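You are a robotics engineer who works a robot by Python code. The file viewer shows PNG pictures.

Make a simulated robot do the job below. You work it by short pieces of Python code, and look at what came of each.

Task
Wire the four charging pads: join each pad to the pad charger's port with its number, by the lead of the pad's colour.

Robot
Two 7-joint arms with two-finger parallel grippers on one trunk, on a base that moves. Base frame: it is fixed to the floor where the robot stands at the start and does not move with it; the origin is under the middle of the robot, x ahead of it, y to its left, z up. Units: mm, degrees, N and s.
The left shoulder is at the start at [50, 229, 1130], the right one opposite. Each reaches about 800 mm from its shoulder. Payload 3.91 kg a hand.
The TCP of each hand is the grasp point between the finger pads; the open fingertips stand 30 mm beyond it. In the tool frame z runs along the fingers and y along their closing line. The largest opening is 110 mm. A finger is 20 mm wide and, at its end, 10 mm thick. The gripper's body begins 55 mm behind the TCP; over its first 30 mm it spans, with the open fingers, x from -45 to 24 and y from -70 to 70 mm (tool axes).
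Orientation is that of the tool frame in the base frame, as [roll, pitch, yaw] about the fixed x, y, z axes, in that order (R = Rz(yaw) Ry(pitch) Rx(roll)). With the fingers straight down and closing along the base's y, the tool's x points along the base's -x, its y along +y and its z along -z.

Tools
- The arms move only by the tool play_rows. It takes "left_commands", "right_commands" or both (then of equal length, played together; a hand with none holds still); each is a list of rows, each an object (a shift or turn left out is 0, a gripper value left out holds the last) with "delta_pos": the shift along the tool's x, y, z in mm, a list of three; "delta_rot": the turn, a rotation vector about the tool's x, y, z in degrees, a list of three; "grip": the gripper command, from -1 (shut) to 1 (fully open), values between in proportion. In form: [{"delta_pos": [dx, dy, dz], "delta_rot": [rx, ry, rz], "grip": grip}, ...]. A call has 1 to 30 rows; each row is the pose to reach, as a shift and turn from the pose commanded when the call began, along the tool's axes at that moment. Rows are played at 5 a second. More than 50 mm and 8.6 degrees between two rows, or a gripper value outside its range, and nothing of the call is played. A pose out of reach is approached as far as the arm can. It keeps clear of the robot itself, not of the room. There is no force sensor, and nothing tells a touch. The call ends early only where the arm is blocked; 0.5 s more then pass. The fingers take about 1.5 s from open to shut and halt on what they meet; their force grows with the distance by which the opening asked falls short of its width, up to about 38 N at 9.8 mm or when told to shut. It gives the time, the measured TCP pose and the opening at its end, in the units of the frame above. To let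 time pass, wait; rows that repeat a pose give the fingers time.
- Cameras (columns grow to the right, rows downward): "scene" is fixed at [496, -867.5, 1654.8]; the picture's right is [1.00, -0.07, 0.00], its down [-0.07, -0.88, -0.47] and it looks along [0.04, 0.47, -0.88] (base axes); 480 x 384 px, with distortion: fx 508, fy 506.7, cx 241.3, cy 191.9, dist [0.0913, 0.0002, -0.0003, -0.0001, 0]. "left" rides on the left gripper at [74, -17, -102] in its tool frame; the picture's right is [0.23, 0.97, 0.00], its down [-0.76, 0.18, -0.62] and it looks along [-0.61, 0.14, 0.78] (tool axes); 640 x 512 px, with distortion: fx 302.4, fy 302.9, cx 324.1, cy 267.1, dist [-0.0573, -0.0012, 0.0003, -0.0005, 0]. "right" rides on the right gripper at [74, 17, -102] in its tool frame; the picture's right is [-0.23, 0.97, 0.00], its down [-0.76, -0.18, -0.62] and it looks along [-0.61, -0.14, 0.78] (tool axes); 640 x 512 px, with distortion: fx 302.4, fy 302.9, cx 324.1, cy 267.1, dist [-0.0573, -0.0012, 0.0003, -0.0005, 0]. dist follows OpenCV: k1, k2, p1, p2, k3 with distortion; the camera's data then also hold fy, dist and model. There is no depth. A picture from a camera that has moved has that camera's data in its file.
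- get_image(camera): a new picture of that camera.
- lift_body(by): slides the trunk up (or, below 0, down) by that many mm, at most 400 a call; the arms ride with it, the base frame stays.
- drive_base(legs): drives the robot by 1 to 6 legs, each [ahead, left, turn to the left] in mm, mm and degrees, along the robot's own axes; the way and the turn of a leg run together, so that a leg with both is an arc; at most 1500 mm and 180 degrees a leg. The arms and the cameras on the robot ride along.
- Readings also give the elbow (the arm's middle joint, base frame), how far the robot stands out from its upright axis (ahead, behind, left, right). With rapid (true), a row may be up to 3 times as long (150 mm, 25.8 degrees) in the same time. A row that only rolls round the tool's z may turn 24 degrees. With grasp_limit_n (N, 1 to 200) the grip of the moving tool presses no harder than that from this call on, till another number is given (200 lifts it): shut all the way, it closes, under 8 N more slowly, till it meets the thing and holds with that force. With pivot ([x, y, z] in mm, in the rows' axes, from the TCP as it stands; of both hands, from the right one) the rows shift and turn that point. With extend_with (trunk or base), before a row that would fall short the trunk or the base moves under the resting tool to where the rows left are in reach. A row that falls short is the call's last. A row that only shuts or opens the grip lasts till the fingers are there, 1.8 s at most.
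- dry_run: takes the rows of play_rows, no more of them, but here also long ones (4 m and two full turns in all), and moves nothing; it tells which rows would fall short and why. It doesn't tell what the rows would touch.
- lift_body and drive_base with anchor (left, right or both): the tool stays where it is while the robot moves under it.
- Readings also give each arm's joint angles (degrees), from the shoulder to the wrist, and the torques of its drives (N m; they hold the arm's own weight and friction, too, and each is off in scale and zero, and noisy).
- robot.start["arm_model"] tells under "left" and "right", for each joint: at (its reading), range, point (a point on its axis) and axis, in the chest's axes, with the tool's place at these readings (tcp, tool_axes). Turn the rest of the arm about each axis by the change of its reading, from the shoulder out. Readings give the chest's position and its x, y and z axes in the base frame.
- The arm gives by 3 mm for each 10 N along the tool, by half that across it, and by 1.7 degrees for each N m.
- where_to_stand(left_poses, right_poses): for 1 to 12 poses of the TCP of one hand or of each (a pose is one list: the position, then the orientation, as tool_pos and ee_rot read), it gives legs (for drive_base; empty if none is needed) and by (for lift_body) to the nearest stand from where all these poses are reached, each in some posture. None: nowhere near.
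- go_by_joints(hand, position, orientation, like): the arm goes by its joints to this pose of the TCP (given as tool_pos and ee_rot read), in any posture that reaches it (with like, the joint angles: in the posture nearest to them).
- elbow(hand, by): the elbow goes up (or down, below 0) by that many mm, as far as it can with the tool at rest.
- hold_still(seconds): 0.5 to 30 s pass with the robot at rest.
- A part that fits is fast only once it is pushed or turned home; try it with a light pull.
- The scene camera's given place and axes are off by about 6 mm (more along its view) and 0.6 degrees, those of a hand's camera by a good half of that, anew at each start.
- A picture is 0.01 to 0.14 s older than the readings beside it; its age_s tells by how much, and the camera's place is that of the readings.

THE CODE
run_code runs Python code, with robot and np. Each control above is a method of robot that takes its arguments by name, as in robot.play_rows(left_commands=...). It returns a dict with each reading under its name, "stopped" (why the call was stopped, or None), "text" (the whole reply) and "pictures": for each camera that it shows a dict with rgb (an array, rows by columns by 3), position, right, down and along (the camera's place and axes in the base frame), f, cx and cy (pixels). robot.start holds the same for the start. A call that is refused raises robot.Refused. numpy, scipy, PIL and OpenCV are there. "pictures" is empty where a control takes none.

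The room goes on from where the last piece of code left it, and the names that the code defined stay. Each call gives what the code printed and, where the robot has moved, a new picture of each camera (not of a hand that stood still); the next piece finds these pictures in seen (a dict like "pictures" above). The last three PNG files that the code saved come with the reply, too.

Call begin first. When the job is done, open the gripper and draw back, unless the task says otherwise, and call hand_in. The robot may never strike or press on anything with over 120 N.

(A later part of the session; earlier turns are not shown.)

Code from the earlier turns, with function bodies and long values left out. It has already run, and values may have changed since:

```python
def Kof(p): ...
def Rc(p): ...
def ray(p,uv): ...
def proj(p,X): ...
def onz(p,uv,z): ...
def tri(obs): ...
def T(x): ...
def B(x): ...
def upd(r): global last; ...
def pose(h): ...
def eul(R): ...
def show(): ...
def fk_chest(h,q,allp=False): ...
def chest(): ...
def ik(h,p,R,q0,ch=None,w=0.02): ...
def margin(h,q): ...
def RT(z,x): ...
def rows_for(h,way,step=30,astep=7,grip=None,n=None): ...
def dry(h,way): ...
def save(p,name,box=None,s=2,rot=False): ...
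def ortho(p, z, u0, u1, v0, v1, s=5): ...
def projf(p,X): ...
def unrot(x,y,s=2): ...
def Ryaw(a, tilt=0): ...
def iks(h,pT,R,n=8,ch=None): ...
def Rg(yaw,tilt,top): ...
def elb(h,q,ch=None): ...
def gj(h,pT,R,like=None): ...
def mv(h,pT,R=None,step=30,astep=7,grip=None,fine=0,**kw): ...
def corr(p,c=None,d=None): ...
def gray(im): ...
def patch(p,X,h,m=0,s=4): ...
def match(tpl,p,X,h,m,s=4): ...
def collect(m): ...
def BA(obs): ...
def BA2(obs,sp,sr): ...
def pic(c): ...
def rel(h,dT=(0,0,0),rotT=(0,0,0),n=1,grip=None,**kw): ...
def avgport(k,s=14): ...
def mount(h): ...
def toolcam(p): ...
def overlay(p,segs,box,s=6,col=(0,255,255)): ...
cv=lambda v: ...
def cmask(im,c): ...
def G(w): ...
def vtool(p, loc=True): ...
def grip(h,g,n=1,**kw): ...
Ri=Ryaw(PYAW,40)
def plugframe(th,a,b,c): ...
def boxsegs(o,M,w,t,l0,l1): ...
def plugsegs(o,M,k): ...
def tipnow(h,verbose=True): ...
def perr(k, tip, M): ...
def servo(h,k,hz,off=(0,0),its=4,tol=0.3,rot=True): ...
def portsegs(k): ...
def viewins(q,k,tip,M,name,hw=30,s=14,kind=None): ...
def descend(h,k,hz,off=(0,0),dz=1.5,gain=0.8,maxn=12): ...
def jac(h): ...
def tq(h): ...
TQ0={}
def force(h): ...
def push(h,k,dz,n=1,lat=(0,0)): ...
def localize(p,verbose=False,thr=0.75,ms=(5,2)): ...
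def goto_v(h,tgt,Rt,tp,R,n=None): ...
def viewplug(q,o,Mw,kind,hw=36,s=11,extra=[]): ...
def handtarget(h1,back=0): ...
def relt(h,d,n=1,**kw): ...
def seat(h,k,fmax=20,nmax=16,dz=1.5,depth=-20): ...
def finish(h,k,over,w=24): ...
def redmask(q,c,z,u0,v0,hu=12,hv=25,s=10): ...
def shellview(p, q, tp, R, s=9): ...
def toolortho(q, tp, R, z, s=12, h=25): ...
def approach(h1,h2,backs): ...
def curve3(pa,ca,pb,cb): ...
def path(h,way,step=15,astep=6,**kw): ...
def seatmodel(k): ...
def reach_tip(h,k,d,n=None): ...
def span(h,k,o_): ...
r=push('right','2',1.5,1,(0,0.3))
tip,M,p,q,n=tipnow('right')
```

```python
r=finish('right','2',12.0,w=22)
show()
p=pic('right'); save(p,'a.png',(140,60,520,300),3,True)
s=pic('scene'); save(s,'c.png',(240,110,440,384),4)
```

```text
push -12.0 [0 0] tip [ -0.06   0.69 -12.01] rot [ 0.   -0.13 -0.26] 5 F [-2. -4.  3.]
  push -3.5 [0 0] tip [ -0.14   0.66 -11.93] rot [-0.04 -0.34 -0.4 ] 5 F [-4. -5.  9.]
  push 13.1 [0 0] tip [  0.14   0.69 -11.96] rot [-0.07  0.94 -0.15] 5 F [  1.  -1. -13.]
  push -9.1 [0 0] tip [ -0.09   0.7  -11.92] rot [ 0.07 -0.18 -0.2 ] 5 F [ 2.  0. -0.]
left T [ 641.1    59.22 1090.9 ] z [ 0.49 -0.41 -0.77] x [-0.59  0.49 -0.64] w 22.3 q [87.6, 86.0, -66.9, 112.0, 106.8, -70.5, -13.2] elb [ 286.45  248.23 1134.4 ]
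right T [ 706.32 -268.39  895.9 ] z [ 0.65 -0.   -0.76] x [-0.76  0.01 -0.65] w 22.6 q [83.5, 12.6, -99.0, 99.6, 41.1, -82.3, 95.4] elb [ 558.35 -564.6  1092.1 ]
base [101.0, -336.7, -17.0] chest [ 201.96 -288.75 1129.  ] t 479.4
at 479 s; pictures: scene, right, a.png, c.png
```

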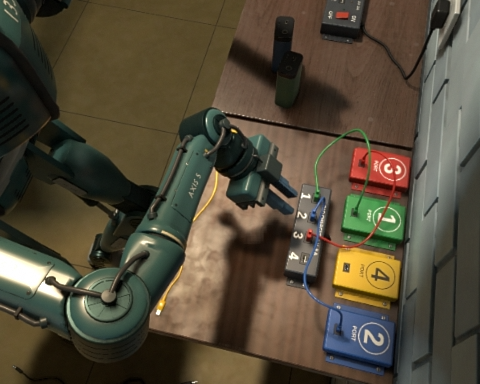

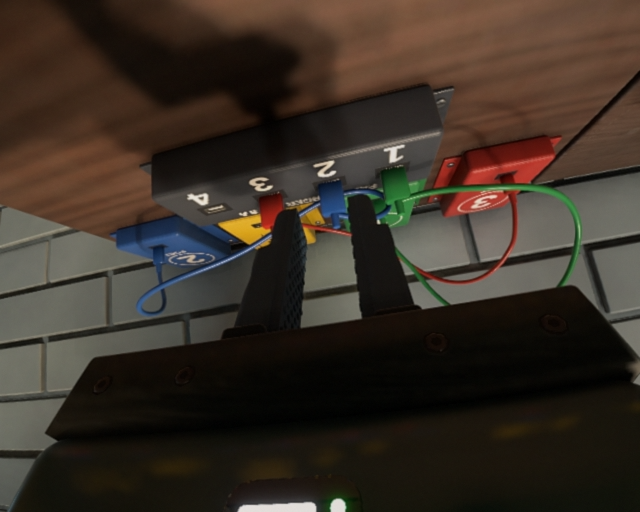

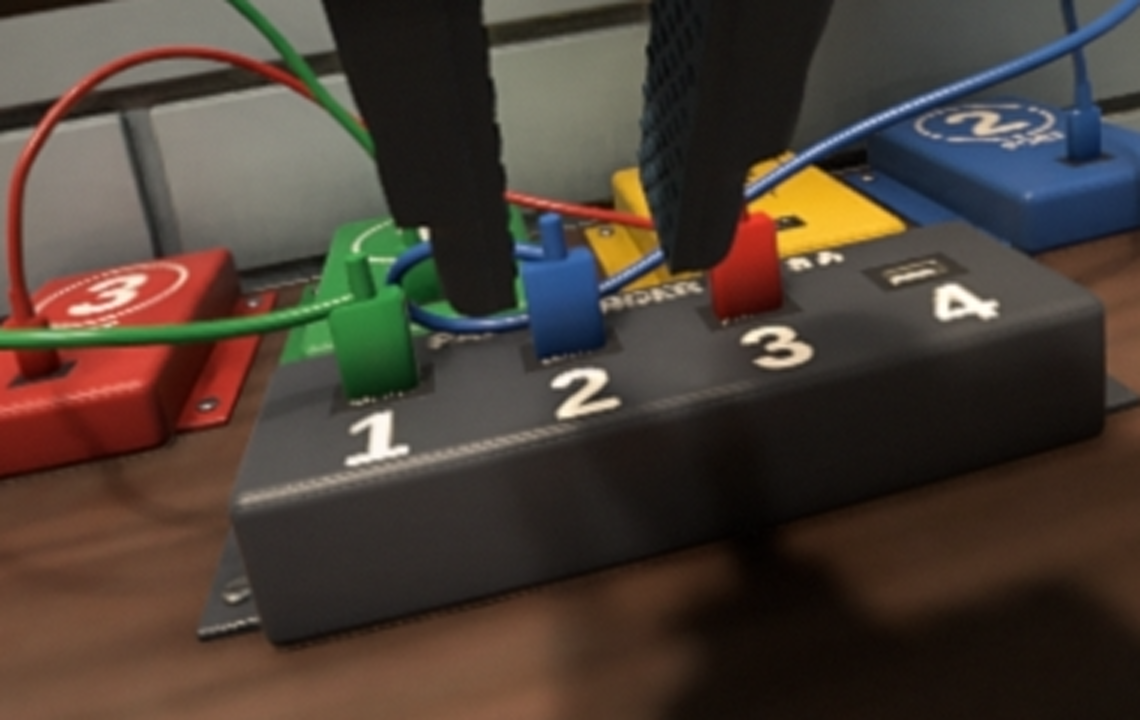

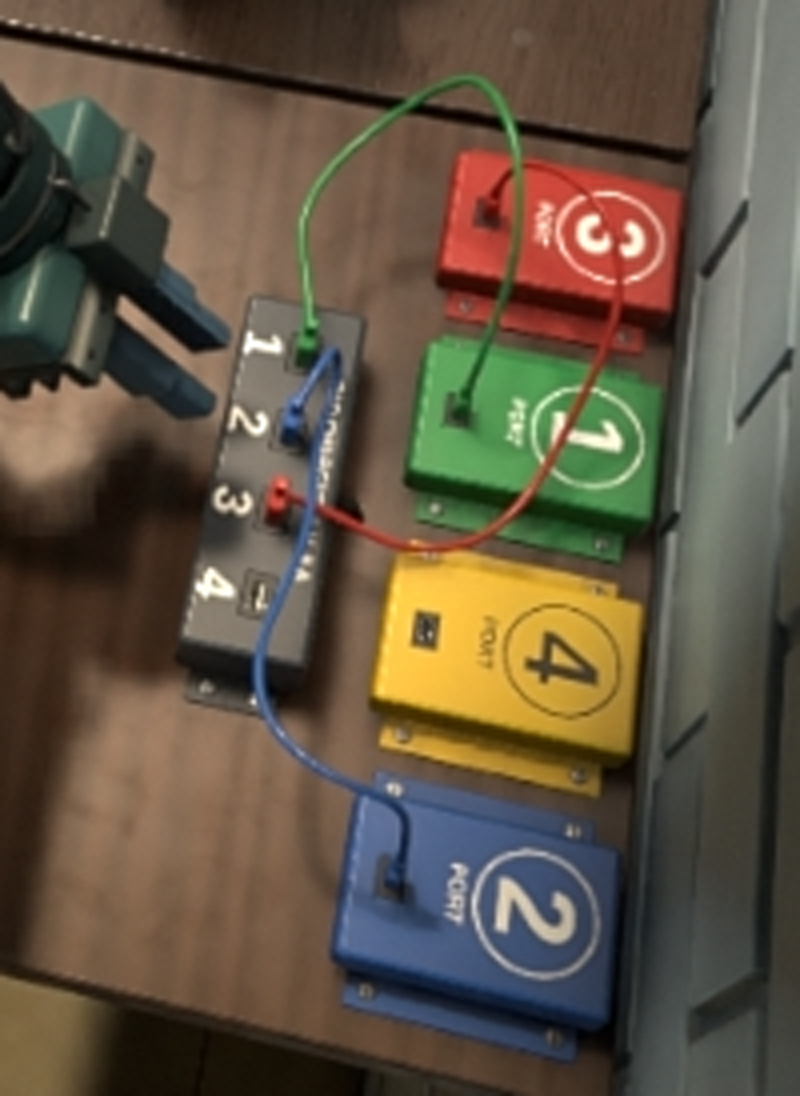

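```python
TQ0.pop('right',None)
mv('right',[670,-280,990],Ri)
p=pic('right'); save(p,'a.png',(0,0,640,400),2,True)
print(dry('right',[([650,-450,1060],Ryaw(20,40)),([641,-638,1090],Ryaw(40,40))]))
print(iks('left',[543,-430,930],Rg(-90,50,True)))
```

```text
every row is in reach
[(np.float64(32.92240920928046), array([  51.38,   12.25,  -66.16,  111.08, -117.23,   63.97,   -6.97])), (np.float64(32.921491455868505), array([  67.57,   16.74,  -82.06,  111.08, -110.72,   48.58,    1.21])), (np.float64(32.9177651707201), array([  89.24,   15.75, -103.37,  111.08, -104.88,   28.08,   11.75])), (np.float64(25.22344501549228), array([  35.18,    2.22,  -50.34,  111.08, -126.81,   80.55,  -17.8 ])), (np.float64(12.045470055925529), array([ 22.43, -10.95, -38.05, 111.09,  41.27, -94.45, 149.45])), (np.float64(7.912484022854045), array([ 37.55,   4.09, -52.65, 111.09,  54.87, -78.05, 164.09])), (np.float64(3.0000000000000284), array([  87.77,   16.06, -101.91,  111.11,   74.8 ,  -29.54, -169.  ]))]
at 481 s; pictures: scene, right, a.png
```

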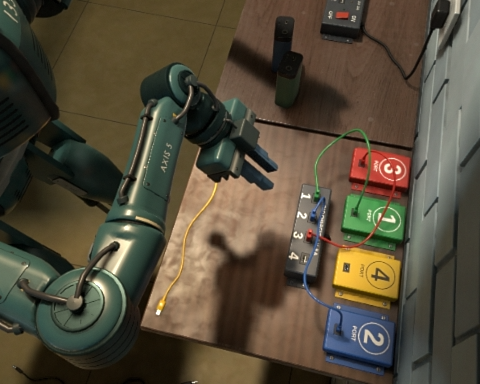

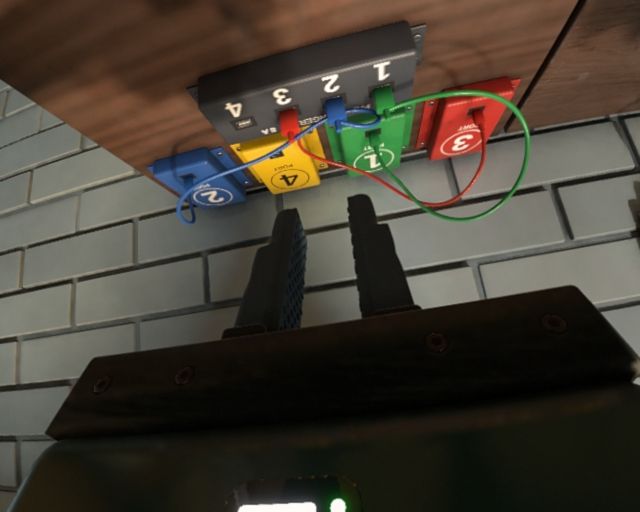

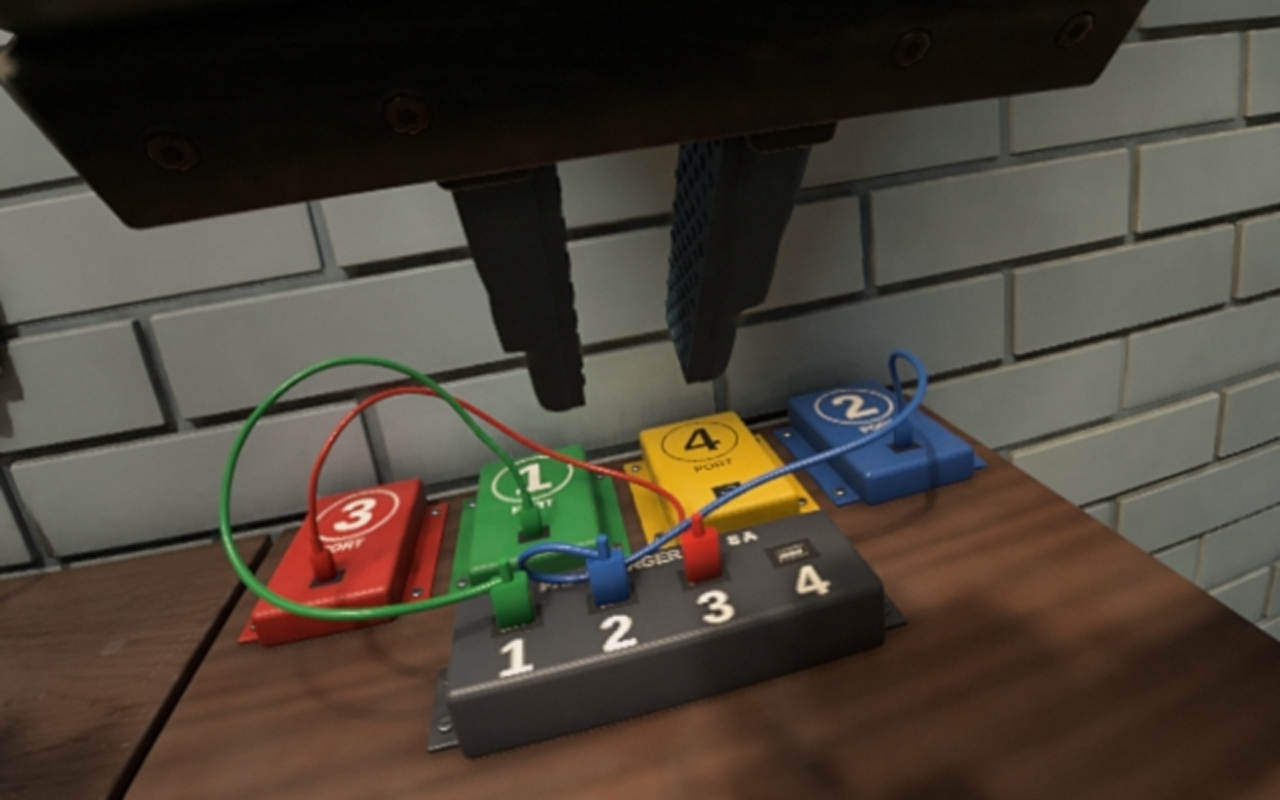

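```python
s=pic('scene')
q,d,n=localize(p)
ca=[(300,131),(286,141),(270,151),(255,158),(240,166),(225,173),(210,179),(195,188),(184,198),(178,210),(181,219),(190,222)]
cb=[(319.5,218),(318,232),(317,241),(314,250),(310,258),(306.5,268),(305,278),(306,287),(310,295),(318,302),(327,307),(337,311),(341,318)]
try:
    r=curve3(q,np.array(ca,float),s,np.array(cb,float)); print(r)
except Exception as e: print(e)
path('right',[([650,-450,1060],Ryaw(20,40)),([641,-638,1090],Ryaw(40,40))],step=35,astep=7)
show()
```

```text
[[[782.0, -303.0, 846.0]], [[782.0, -317.0, 852.0]], [[781.0, -332.0, 859.0]], [[778.0, -346.0, 864.0]], [[775.0, -359.0, 870.0]], [[773.0, -373.0, 875.0]], [[772.0, -387.0, 877.0]], [[773.0, -402.0, 882.0], [816.0, -428.0, 855.0]], [[777.0, -416.0, 887.0], [796.0, -429.0, 875.0]], [[781.0, -425.0, 894.0], [787.0, -429.0, 892.0]], [[774.0, -417.0, 908.0], [803.0, -438.0, 893.0]], [[771.0, -406.0, 914.0], [823.0, -440.0, 888.0]]]
left T [ 639.54   60.83 1090.2 ] z [ 0.49 -0.41 -0.77] x [-0.59  0.49 -0.64] w 22.3 q [87.7, 85.8, -66.3, 111.8, 106.9, -71.1, -13.0] elb [ 287.82  248.88 1133.1 ]
right T [ 638.53 -636.1  1091.7 ] z [ 0.49  0.41 -0.77] x [-0.59 -0.49 -0.64] w 22.6 q [95.0, 87.7, -73.6, 113.2, 107.4, -70.3, -12.3] elb [ 284.56 -827.6  1135.4 ]
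base [101.0, -336.7, -17.0] chest [ 201.01 -288.73 1126.3 ] t 483.6
at 484 s; pictures: scene, right
```

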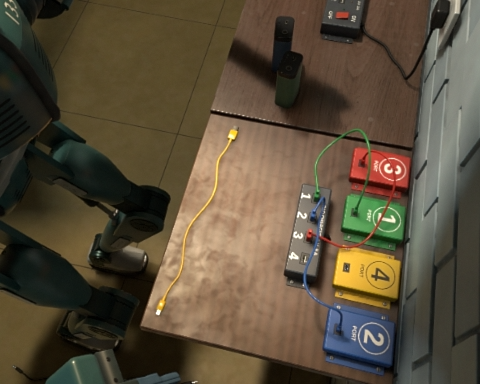

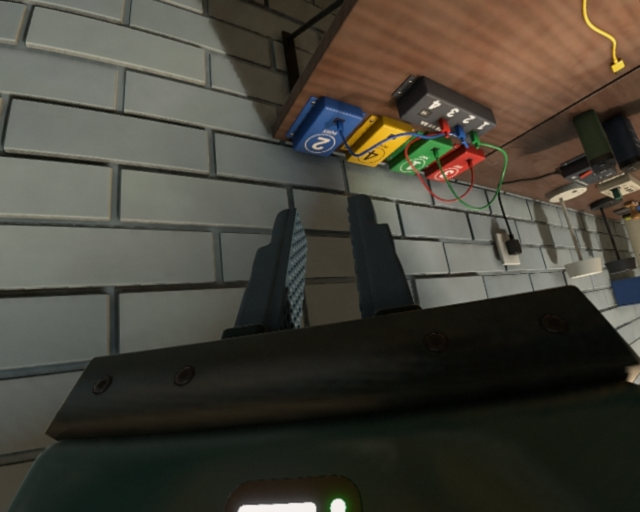

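```python
print(np.round(Rg(-90,50,True)-Ryaw(90,-50),3))
am=robot.start['arm_model']['left']
print([j['range'] for j in am['joints']] if 'joints' in am else am)
way=[([620,-150,1060],Ryaw(0,20)),([590,-280,1020],Ryaw(45,0)),([560,-370,960],Ryaw(90,-25)),([547,-420,900],Ryaw(90,-50)),([547,-440,830],Ryaw(90,-50))]
print(dry('left',way))
way2=way+[([560,-420,950],Ryaw(90,-50)),([620,-380,970],Ryaw(60,-10)),([720,-350,960],Ryaw(20,20)),([815,-343,900],Ri),([815,-343,855],Ri)]
print(dry('left',way2))
for pp,RR in way2: 
    print(pp,[ (round(m),np.round(qq).astype(int).tolist()) for m,qq in iks('left',pp,RR)[:5]])
```

```text
[[ 0.  0.  0.]
 [ 0. -0.  0.]
 [ 0.  0.  0.]]
{'at': [118.73, 4.87, -93.63, 80.59, -61.6, 93.6, -104.19], 'range': [[-66.0, 170.0], [-23.0, 147.0], [-147.0, 147.0], [2.0, 144.0], [-164.0, 164.0], [-115.0, 115.0], [-172.0, 172.0]], 'point': [[50.0, 164.6, 0.0], [50.0, 229.0, 0.0], [131.3, 236.9, 44.5], [322.9, 235.4, 148.2], [363.5, 147.5, 163.8], [413.7, -49.8, 176.8], [413.7, -49.9, 121.8]], 'axis': [[0.0, -1.0, 0.0], [-0.4807, 0.0, 0.8769], [-0.8737, -0.0848, -0.479], [0.475, 0.0631, -0.8777], [-0.2462, 0.9671, -0.0637], [0.9691, 0.2467, 0.0004], [-0.0006, 0.0008, 1.0]], 'slides': [False, False, False, False, False, False, False], 'tcp': [413.8, -50.0, -13.2], 'tool_axes': [[-1.0, -0.0017, -0.0006], [-0.0017, 1.0, -0.0008], [0.0006, -0.0008, -1.0]]}
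every row is in reach
every row is in reach
[620, -150, 1060] [(24, [122, 42, -104, 120, 95, -81, 77]), (10, [90, 40, -68, 120, 82, -105, 76]), (3, [83, 37, -59, 120, 78, -112, 75]), (3, [83, 37, -59, 120, 78, -112, 75]), (3, [83, 37, -59, 120, -102, 112, -105])]
[590, -280, 1020] [(34, [115, 16, -102, 102, -67, 81, -54]), (6, [86, 14, -70, 102, -90, 109, -48]), (3, [83, 13, -67, 102, -92, 112, -48]), (3, [83, 13, -67, 102, 88, -112, 132]), (3, [83, 13, -67, 102, 88, -112, 132])]
[560, -370, 960] [(35, [78, 15, -77, 109, -99, 78, 1]), (3, [47, -2, -46, 109, 54, -112, 168]), (3, [47, -2, -46, 109, 54, -112, 168]), (3, [47, -2, -46, 109, 54, -112, 168]), (3, [47, -2, -46, 109, 54, -112, 168])]
[547, -420, 900] [(34, [43, 13, -62, 110, -120, 66, -14]), (34, [45, 13, -64, 110, -119, 64, -13]), (34, [48, 15, -67, 110, -118, 61, -11]), (34, [65, 19, -84, 110, -112, 45, -2]), (34, [69, 19, -89, 110, -110, 41, 0])]
[547, -440, 830] [(38, [62, 15, -93, 101, -116, 36, -4]), (35, [42, 12, -71, 101, -122, 54, -18]), (14, [36, 10, -65, 101, 55, -59, 158]), (7, [8, -16, -32, 101, 32, -87, 129]), (6, [7, -17, -31, 101, 31, -88, 127])]
[560, -420, 950] [(34, [54, 13, -63, 110, -113, 66, -9]), (34, [58, 15, -67, 110, -111, 62, -7]), (21, [116, 7, -126, 110, -46, 3, -28]), (3, [49, 11, -58, 110, 64, -71, 169]), (3, [49, 11, -58, 110, 64, -71, 169])]
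[620, -380, 970] [(26, [89, 3, -83, 82, -85, 89, -41]), (16, [80, 1, -72, 82, 84, -99, 139]), (15, [79, 0, -71, 82, -97, 100, -41]), (8, [73, -2, -63, 82, 75, -107, 138]), (5, [70, -4, -59, 82, 70, -110, 137])]
[720, -350, 960] [(18, [106, -5, -110, 73, -88, 77, -84]), (3, [68, -9, -57, 73, 34, -112, 78]), (3, [68, -9, -57, 73, 34, -112, 78])]
[815, -343, 900] [(20, [65, -3, -66, 67, 22, -80, 60]), (19, [63, -4, -64, 67, 19, -80, 58]), (17, [60, -6, -58, 67, 14, -82, 54]), (15, [56, -8, -51, 67, 7, -83, 49]), (9, [50, -14, -40, 67, -3, -83, 41])]
[815, -343, 855] [(21, [81, -2, -101, 63, -134, 63, -100]), (21, [74, -1, -90, 63, -143, 68, -106]), (21, [66, -2, -76, 63, 26, -73, 66]), (18, [58, -5, -63, 63, 15, -76, 58]), (18, [58, -5, -62, 63, 14, -76, 57])]
at 484 s; pictures: scene
```

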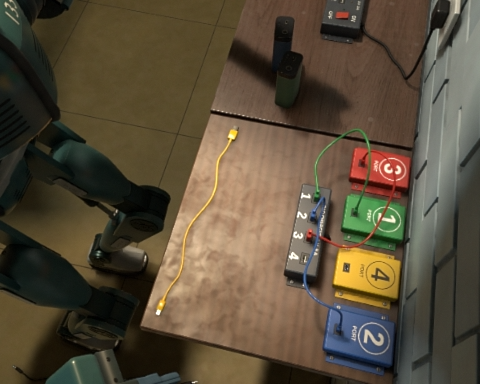

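```python
gj('left',[600,-250,1070],Ryaw(45,0),like=[115,18,-100,102,-67,85,-54])
show()
print(dry('left',[([560,-370,970],Ryaw(90,-25)),([547,-420,900],Ryaw(90,-50))]))
s=pic('scene')
im=ortho(s,805,500,620,-520,-400,6)
print(type(im))
save(im,'a.png',None,1)
```

```text
left T [ 600.87 -251.17 1070.3 ] z [ 0.  0. -1.] x [-0.71 -0.7  -0.  ] w 22.3 q [116.2, 21.7, -96.5, 100.7, -65.6, 89.0, -58.3] elb [ 517.17   36.17 1255.2 ]
right T [ 638.78 -635.92 1091.7 ] z [ 0.5   0.41 -0.77] x [-0.59 -0.49 -0.64] w 22.6 q [95.5, 87.8, -74.5, 113.4, 107.1, -70.0, -12.2] elb [ 284.83 -826.46 1134.8 ]
base [101.0, -336.7, -17.0] chest [ 200.45 -288.6  1128.5 ] t 488.1
every row is in reach
<class 'numpy.ndarray'>
at 488 s; pictures: scene, left, a.png
```

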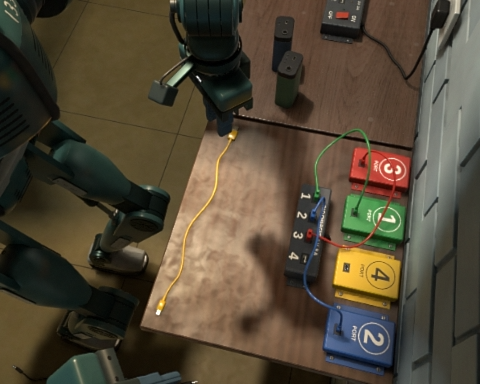

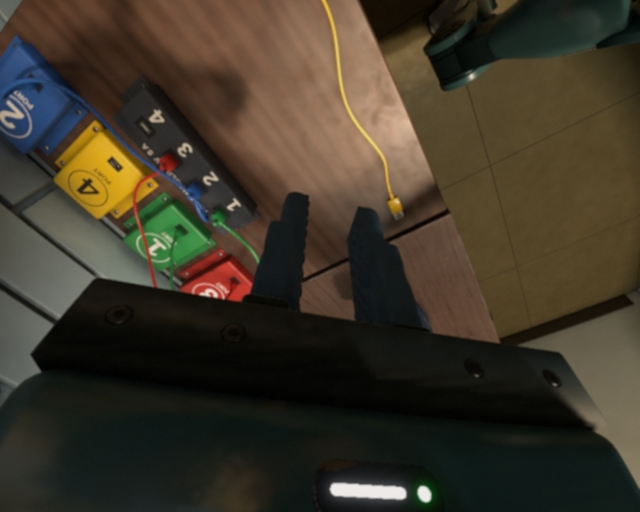

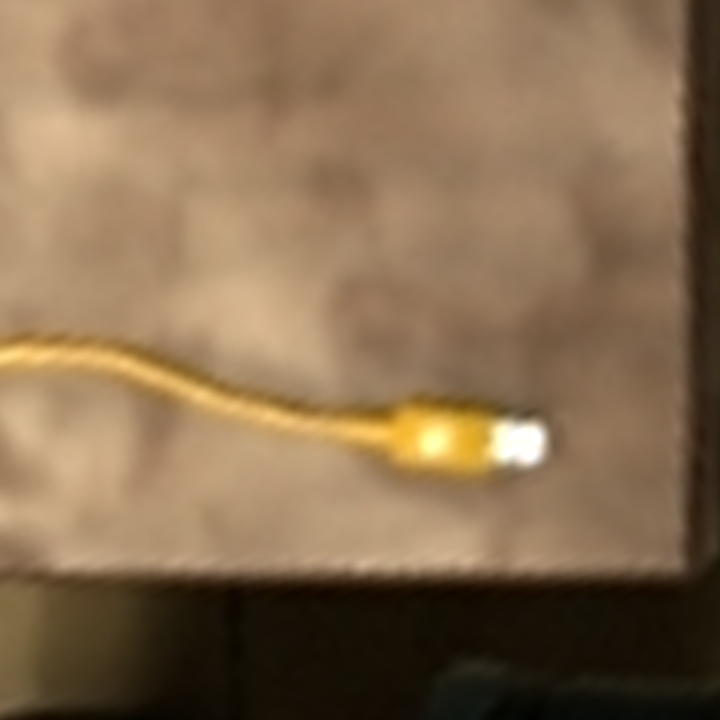

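```python
path('left',[([560,-370,970],Ryaw(90,-25)),([547,-440,880],Ryaw(89,-50))],step=30,astep=7)
show()
p=pic('left')
try:
    q,d,n=localize(p,True); print(d,n)
except Exception as e: print(e); q=p
save(ortho(p,806,520,580,-510,-430,12),'a.png',None,1)
```

```text
left T [ 547.85 -438.89  878.9 ] z [-0.01 -0.77 -0.64] x [-0.   -0.64  0.77] w 22.3 q [85.7, 12.5, -109.4, 105.5, -108.5, 22.0, 10.9] elb [ 553.76   -9.71 1100.3 ]
right T [ 638.81 -636.01 1091.9 ] z [ 0.5   0.41 -0.77] x [-0.59 -0.49 -0.64] w 22.6 q [95.8, 87.8, -74.8, 113.4, 107.1, -70.0, -12.2] elb [ 284.83 -826.46 1134.8 ]
base [101.0, -336.7, -17.0] chest [ 200.45 -288.6  1128.4 ] t 491.7
[0. 0. 0. 0. 0. 0.] 0
at 492 s; pictures: scene, left, a.png
```

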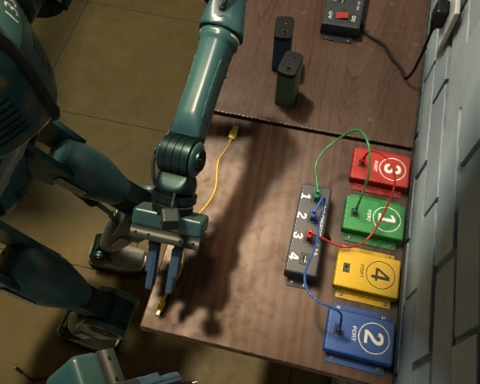

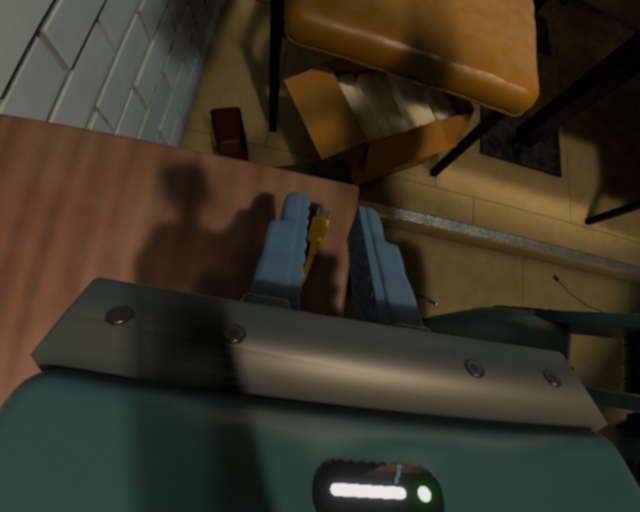

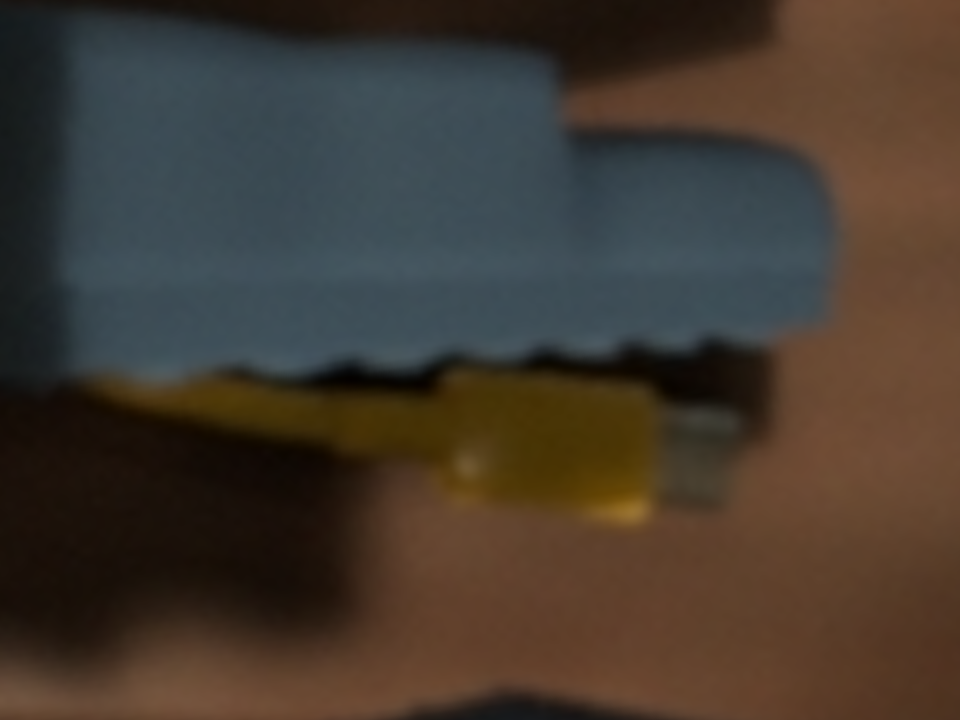

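```python
Rc_=Ryaw(84.4,-50)
mv('left',[545.3,-454,848],Rc_,step=15)
show()
p=pic('left')
tp,R=pose('left')[:2]
print(tp)
im=ortho(p,806,520,580,-510,-430,12)
import cv2
im=np.ascontiguousarray(im)
d=np.array([np.cos(np.radians(-95.6)),np.sin(np.radians(-95.6))])
def px(uv): return (int((-430-uv[1])*12),int((580-uv[0])*12))
cv2.line(im,px(tp[:2]),px(tp[:2]+45*d),(0,255,255),1)
c=tp[:2]+30.8*d; nn=np.array([-d[1],d[0]])
cv2.line(im,px(c-8*nn),px(c+8*nn),(0,255,255),1)
save(im,'a.png',None,1)
```

```text
left T [ 542.81 -454.76  848.2 ] z [-0.08 -0.76 -0.64] x [-0.06 -0.64  0.77] w 22.3 q [83.8, 7.9, -112.9, 98.6, -95.1, 17.8, -6.2] elb [ 554.85  -32.66 1087.6 ]
right T [ 638.81 -636.01 1091.8 ] z [ 0.5   0.41 -0.77] x [-0.59 -0.49 -0.64] w 22.6 q [95.8, 87.8, -74.8, 113.4, 107.1, -70.0, -12.2] elb [ 284.83 -826.46 1134.8 ]
base [101.0, -336.7, -17.0] chest [ 200.45 -288.6  1128.4 ] t 493.3
[ 379.9 -597.6  848.2]
at 493 s; pictures: scene, left, a.png
```

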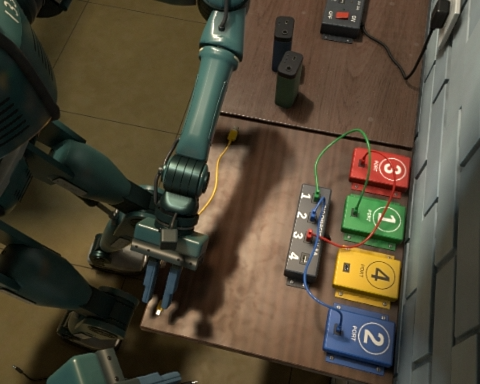

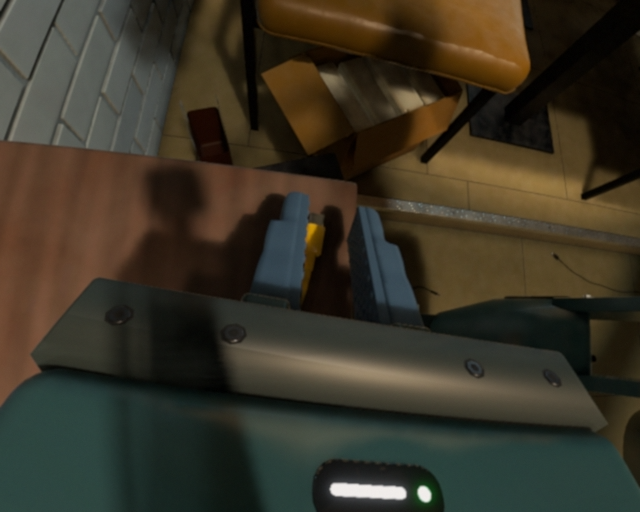

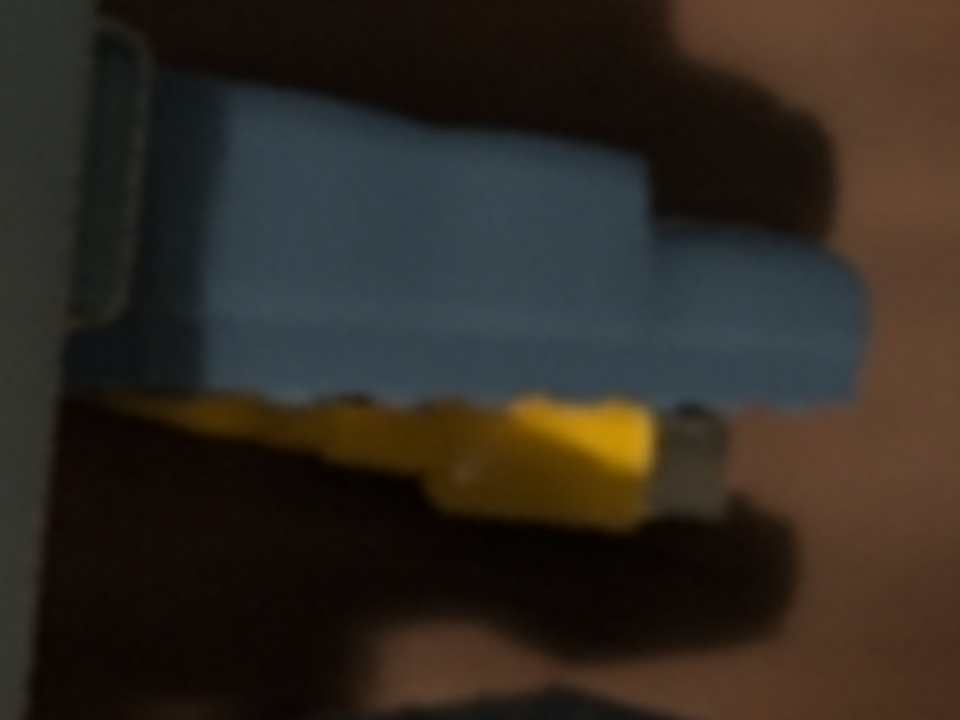

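```python
rel('left',(1.5,1.4,-12),n=2)
def lookC(h,yaw,u0,u1,v0,v1,z=806,name='a.png',L=30.8):
    p=pic(h)
    tp=T(pose(h)[0]); print('tcp',tp)
    im=np.ascontiguousarray(ortho(p,z,u0,u1,v0,v1,12))
    d=np.array([np.cos(np.radians(yaw)),np.sin(np.radians(yaw))])
    px=lambda uv:(int((v1-uv[1])*12),int((u1-uv[0])*12))
    cv2.line(im,px(tp[:2]),px(tp[:2]+45*d),(0,255,255),1)
    c=tp[:2]+L*d; nn=np.array([-d[1],d[0]])
    cv2.line(im,px(c-8*nn),px(c+8*nn),(0,255,255),1)
    save(im,name,None,1)
lookC('left',-95.6,520,580,-510,-430)
show()
```

```text
tcp [ 544.16 -453.38  837.  ]
left T [ 544.16 -453.38  837.  ] z [-0.08 -0.76 -0.64] x [-0.06 -0.64  0.77] w 22.3 q [82.4, 7.9, -113.4, 97.4, -94.2, 17.2, -8.5] elb [ 556.05  -32.49 1079.4 ]
right T [ 638.81 -636.01 1091.8 ] z [ 0.5   0.41 -0.77] x [-0.59 -0.49 -0.64] w 22.6 q [95.8, 87.8, -74.8, 113.4, 107.1, -70.0, -12.2] elb [ 284.83 -826.46 1134.8 ]
base [101.0, -336.7, -17.0] chest [ 200.45 -288.6  1128.4 ] t 494.1
at 494 s; pictures: scene, left, a.png
```

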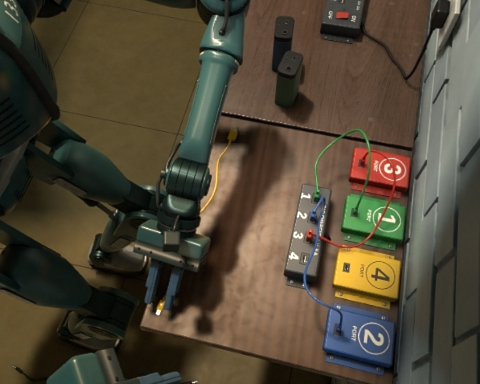

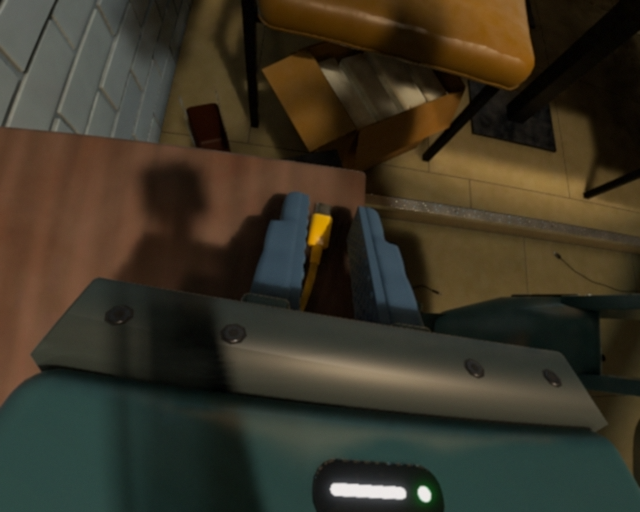

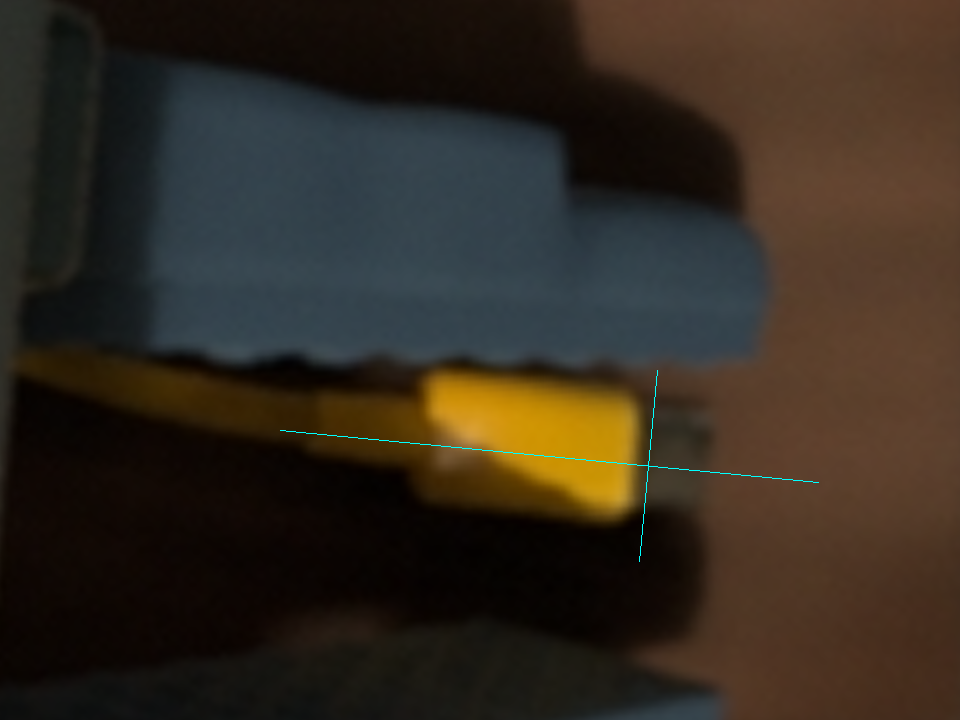

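```python
rel('left',(0.7,1.0,-7.4),n=2)
lookC('left',-95.6,520,580,-510,-430)
```

```text
tcp [ 546.46 -451.71  829.5 ]
at 495 s; pictures: scene, left, a.png
```

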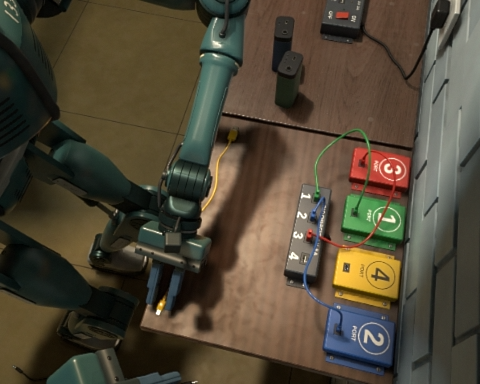

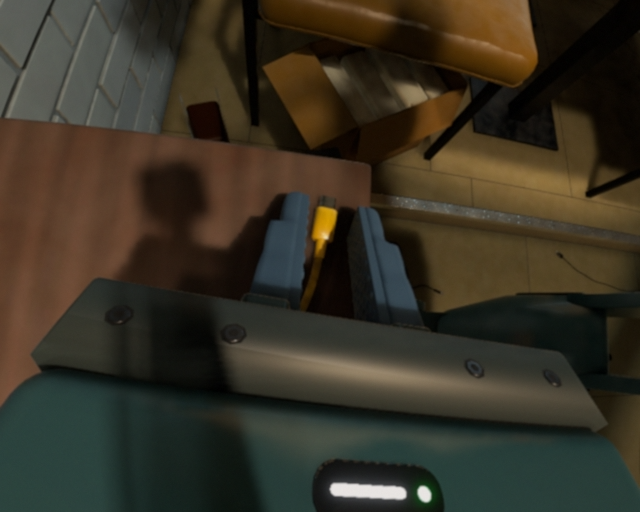

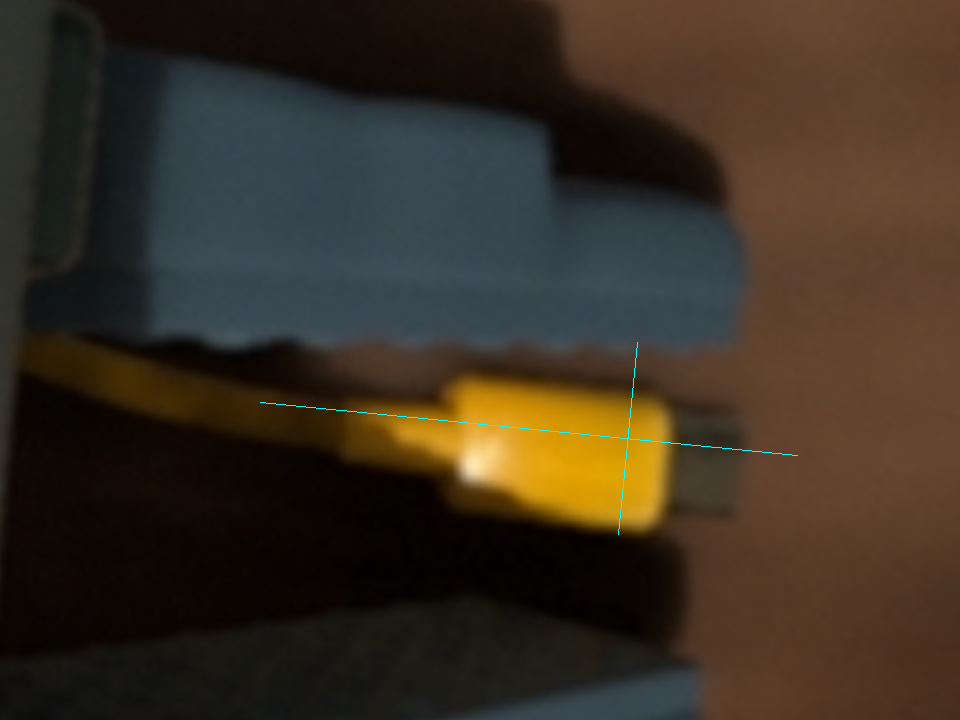

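```python
rel('left',(-2.0,-2.6,0),n=2)
lookC('left',-95.6,520,580,-510,-430)
```

```text
tcp [ 543.54 -454.74  829.9 ]
at 496 s; pictures: scene, a.png
```

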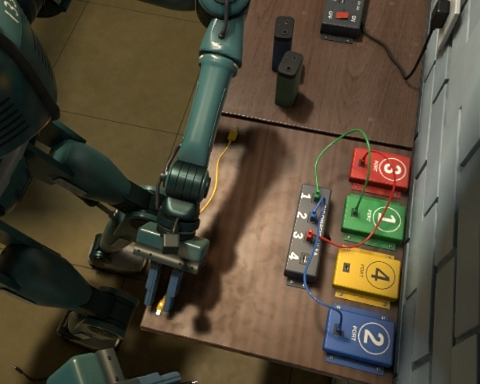

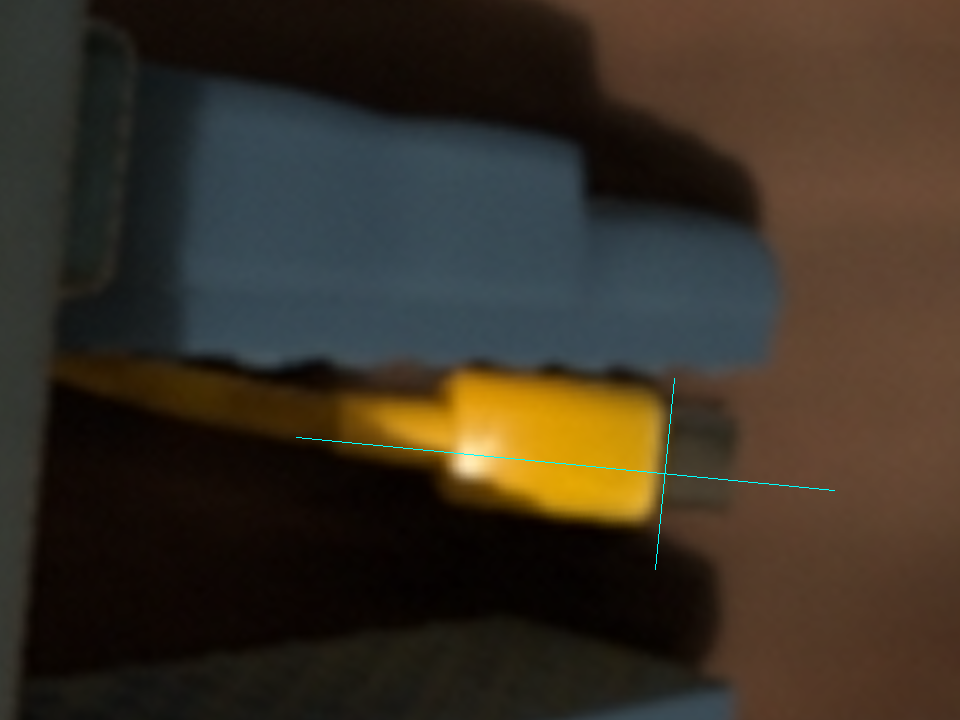

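```python
rel('left',(0.8,0.3,-0.4),n=1)
grip('left',G(15),2)
grip('left',-1,2)
lookC('left',-95.6,520,580,-510,-430)
show()
rel('left',(0,0,25),n=3)
p=pic('left'); save(p,'b.png',(270,160,380,280),8)
show()
```

```text
tcp [ 545.21 -455.04  828.8 ]
left T [ 545.21 -455.04  828.8 ] z [-0.08 -0.76 -0.64] x [-0.06 -0.64  0.77] w 9.6 q [81.5, 7.5, -113.6, 96.5, -94.5, 16.9, -8.9] elb [ 553.32  -35.77 1071.9 ]
right T [ 638.81 -636.01 1091.8 ] z [ 0.5   0.41 -0.77] x [-0.59 -0.49 -0.64] w 22.6 q [95.8, 87.8, -74.8, 113.4, 107.1, -70.0, -12.2] elb [ 284.83 -826.46 1134.8 ]
base [101.0, -336.7, -17.0] chest [ 200.45 -288.6  1128.4 ] t 497.8
left T [ 544.84 -454.85  854.7 ] z [-0.08 -0.76 -0.64] x [-0.06 -0.64  0.77] w 9.6 q [84.1, 8.4, -111.9, 99.1, -94.1, 18.8, -6.9] elb [ 555.54  -30.55 1089.  ]
right T [ 638.81 -636.01 1091.8 ] z [ 0.5   0.41 -0.77] x [-0.59 -0.49 -0.64] w 22.6 q [95.8, 87.8, -74.8, 113.4, 107.1, -70.0, -12.2] elb [ 284.83 -826.46 1134.8 ]
base [101.0, -336.7, -17.0] chest [ 200.45 -288.6  1128.4 ] t 498.9
at 499 s; pictures: scene, left, a.png, b.png
```

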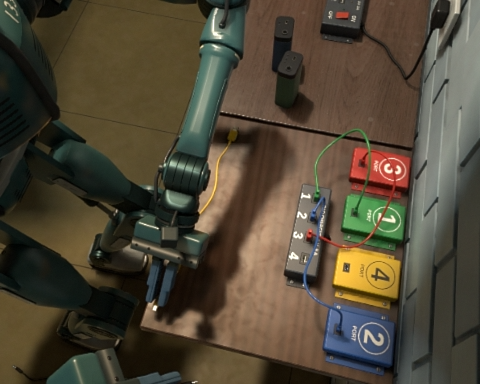

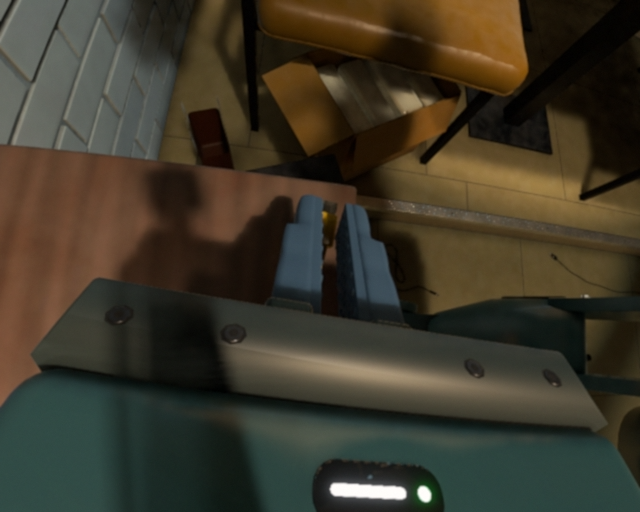

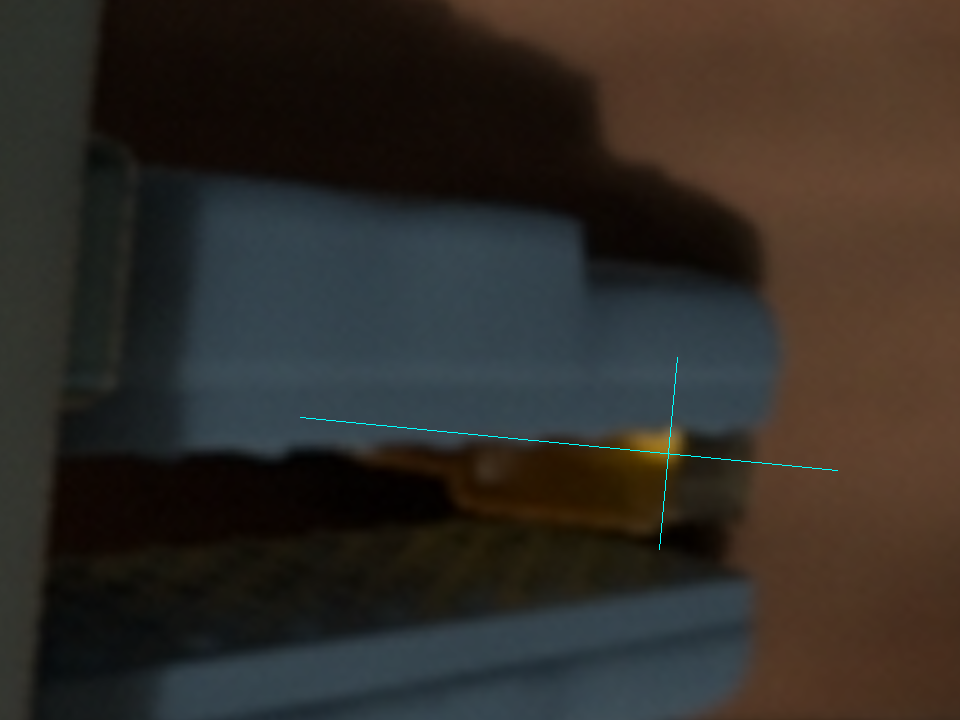

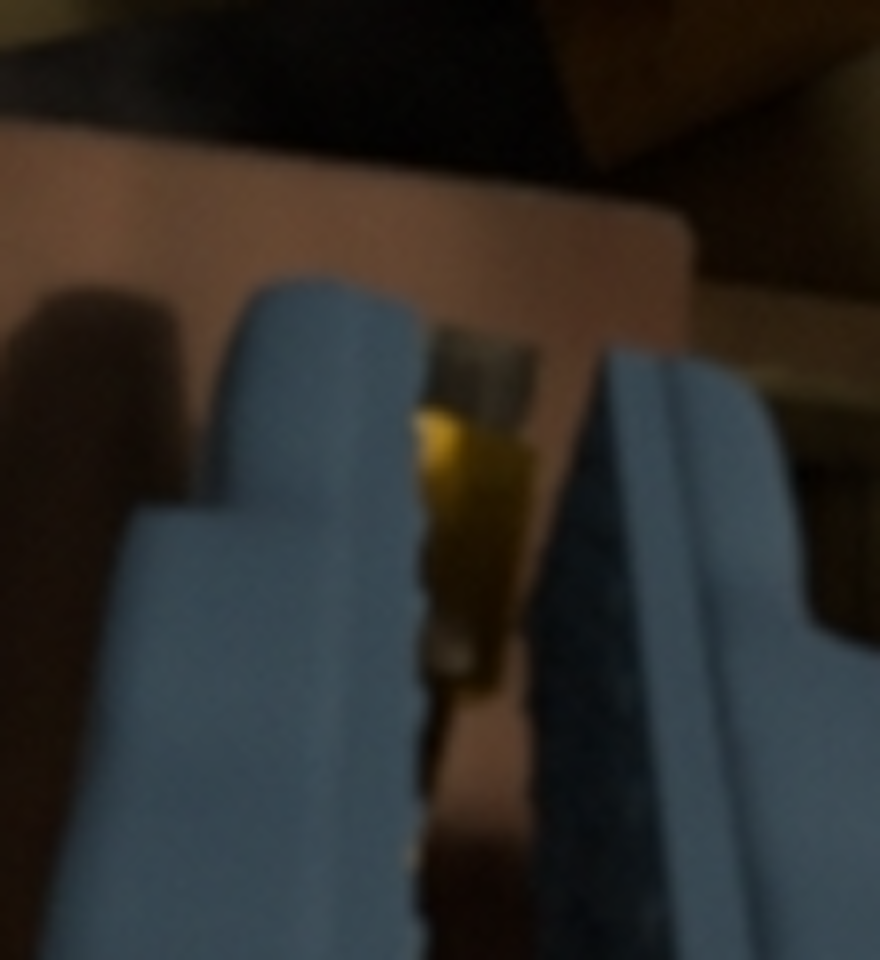

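```python
plugframe(40,37.3,-23.8,0.45)
path('left',[([560,-420,950],Ryaw(86,-50)),([620,-380,980],Ryaw(60,-10))],step=25,astep=6)
show()
s=pic('scene'); save(s,'a.png',(120,60,440,384),3)
path('left',[([720,-350,975],Ryaw(20,20)),([770,-345,960],Ri)],step=20,astep=6)
show()
s=pic('scene'); save(s,'b.png',(120,60,440,384),3)
p=pic('left'); save(p,'c.png',(0,0,640,400),2,True)
```

```text
left T [ 621.35 -377.91  980.1 ] z [-0.08 -0.15 -0.99] x [-0.49 -0.85  0.17] w 9.6 q [105.0, 2.2, -101.7, 82.3, -66.6, 74.2, -44.6] elb [ 550.17  -66.87 1209.6 ]
right T [ 638.85 -635.79 1091.9 ] z [ 0.49  0.41 -0.77] x [-0.59 -0.49 -0.64] w 22.6 q [95.5, 88.0, -75.1, 113.6, 106.9, -69.4, -12.3] elb [ 285.23 -825.08 1137.  ]
base [101.0, -336.7, -17.0] chest [ 200.72 -289.14 1131.2 ] t 501.9
left T [ 769.7  -346.17  960.7 ] z [ 0.65 -0.01 -0.76] x [-0.76  0.   -0.65] w 9.6 q [110.1, -2.4, -120.0, 81.2, -108.4, 58.8, -86.4] elb [ 541.26  -86.07 1227.3 ]
right T [ 638.84 -636.11 1091.7 ] z [ 0.5   0.41 -0.77] x [-0.59 -0.49 -0.64] w 22.6 q [95.9, 87.8, -74.8, 113.4, 107.1, -70.1, -12.2] elb [ 282.15 -827.94 1135.1 ]
base [101.0, -336.7, -17.0] chest [ 200.   -288.85 1128.8 ] t 505.7
at 507 s; pictures: scene, left, a.png, b.png, c.png
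```

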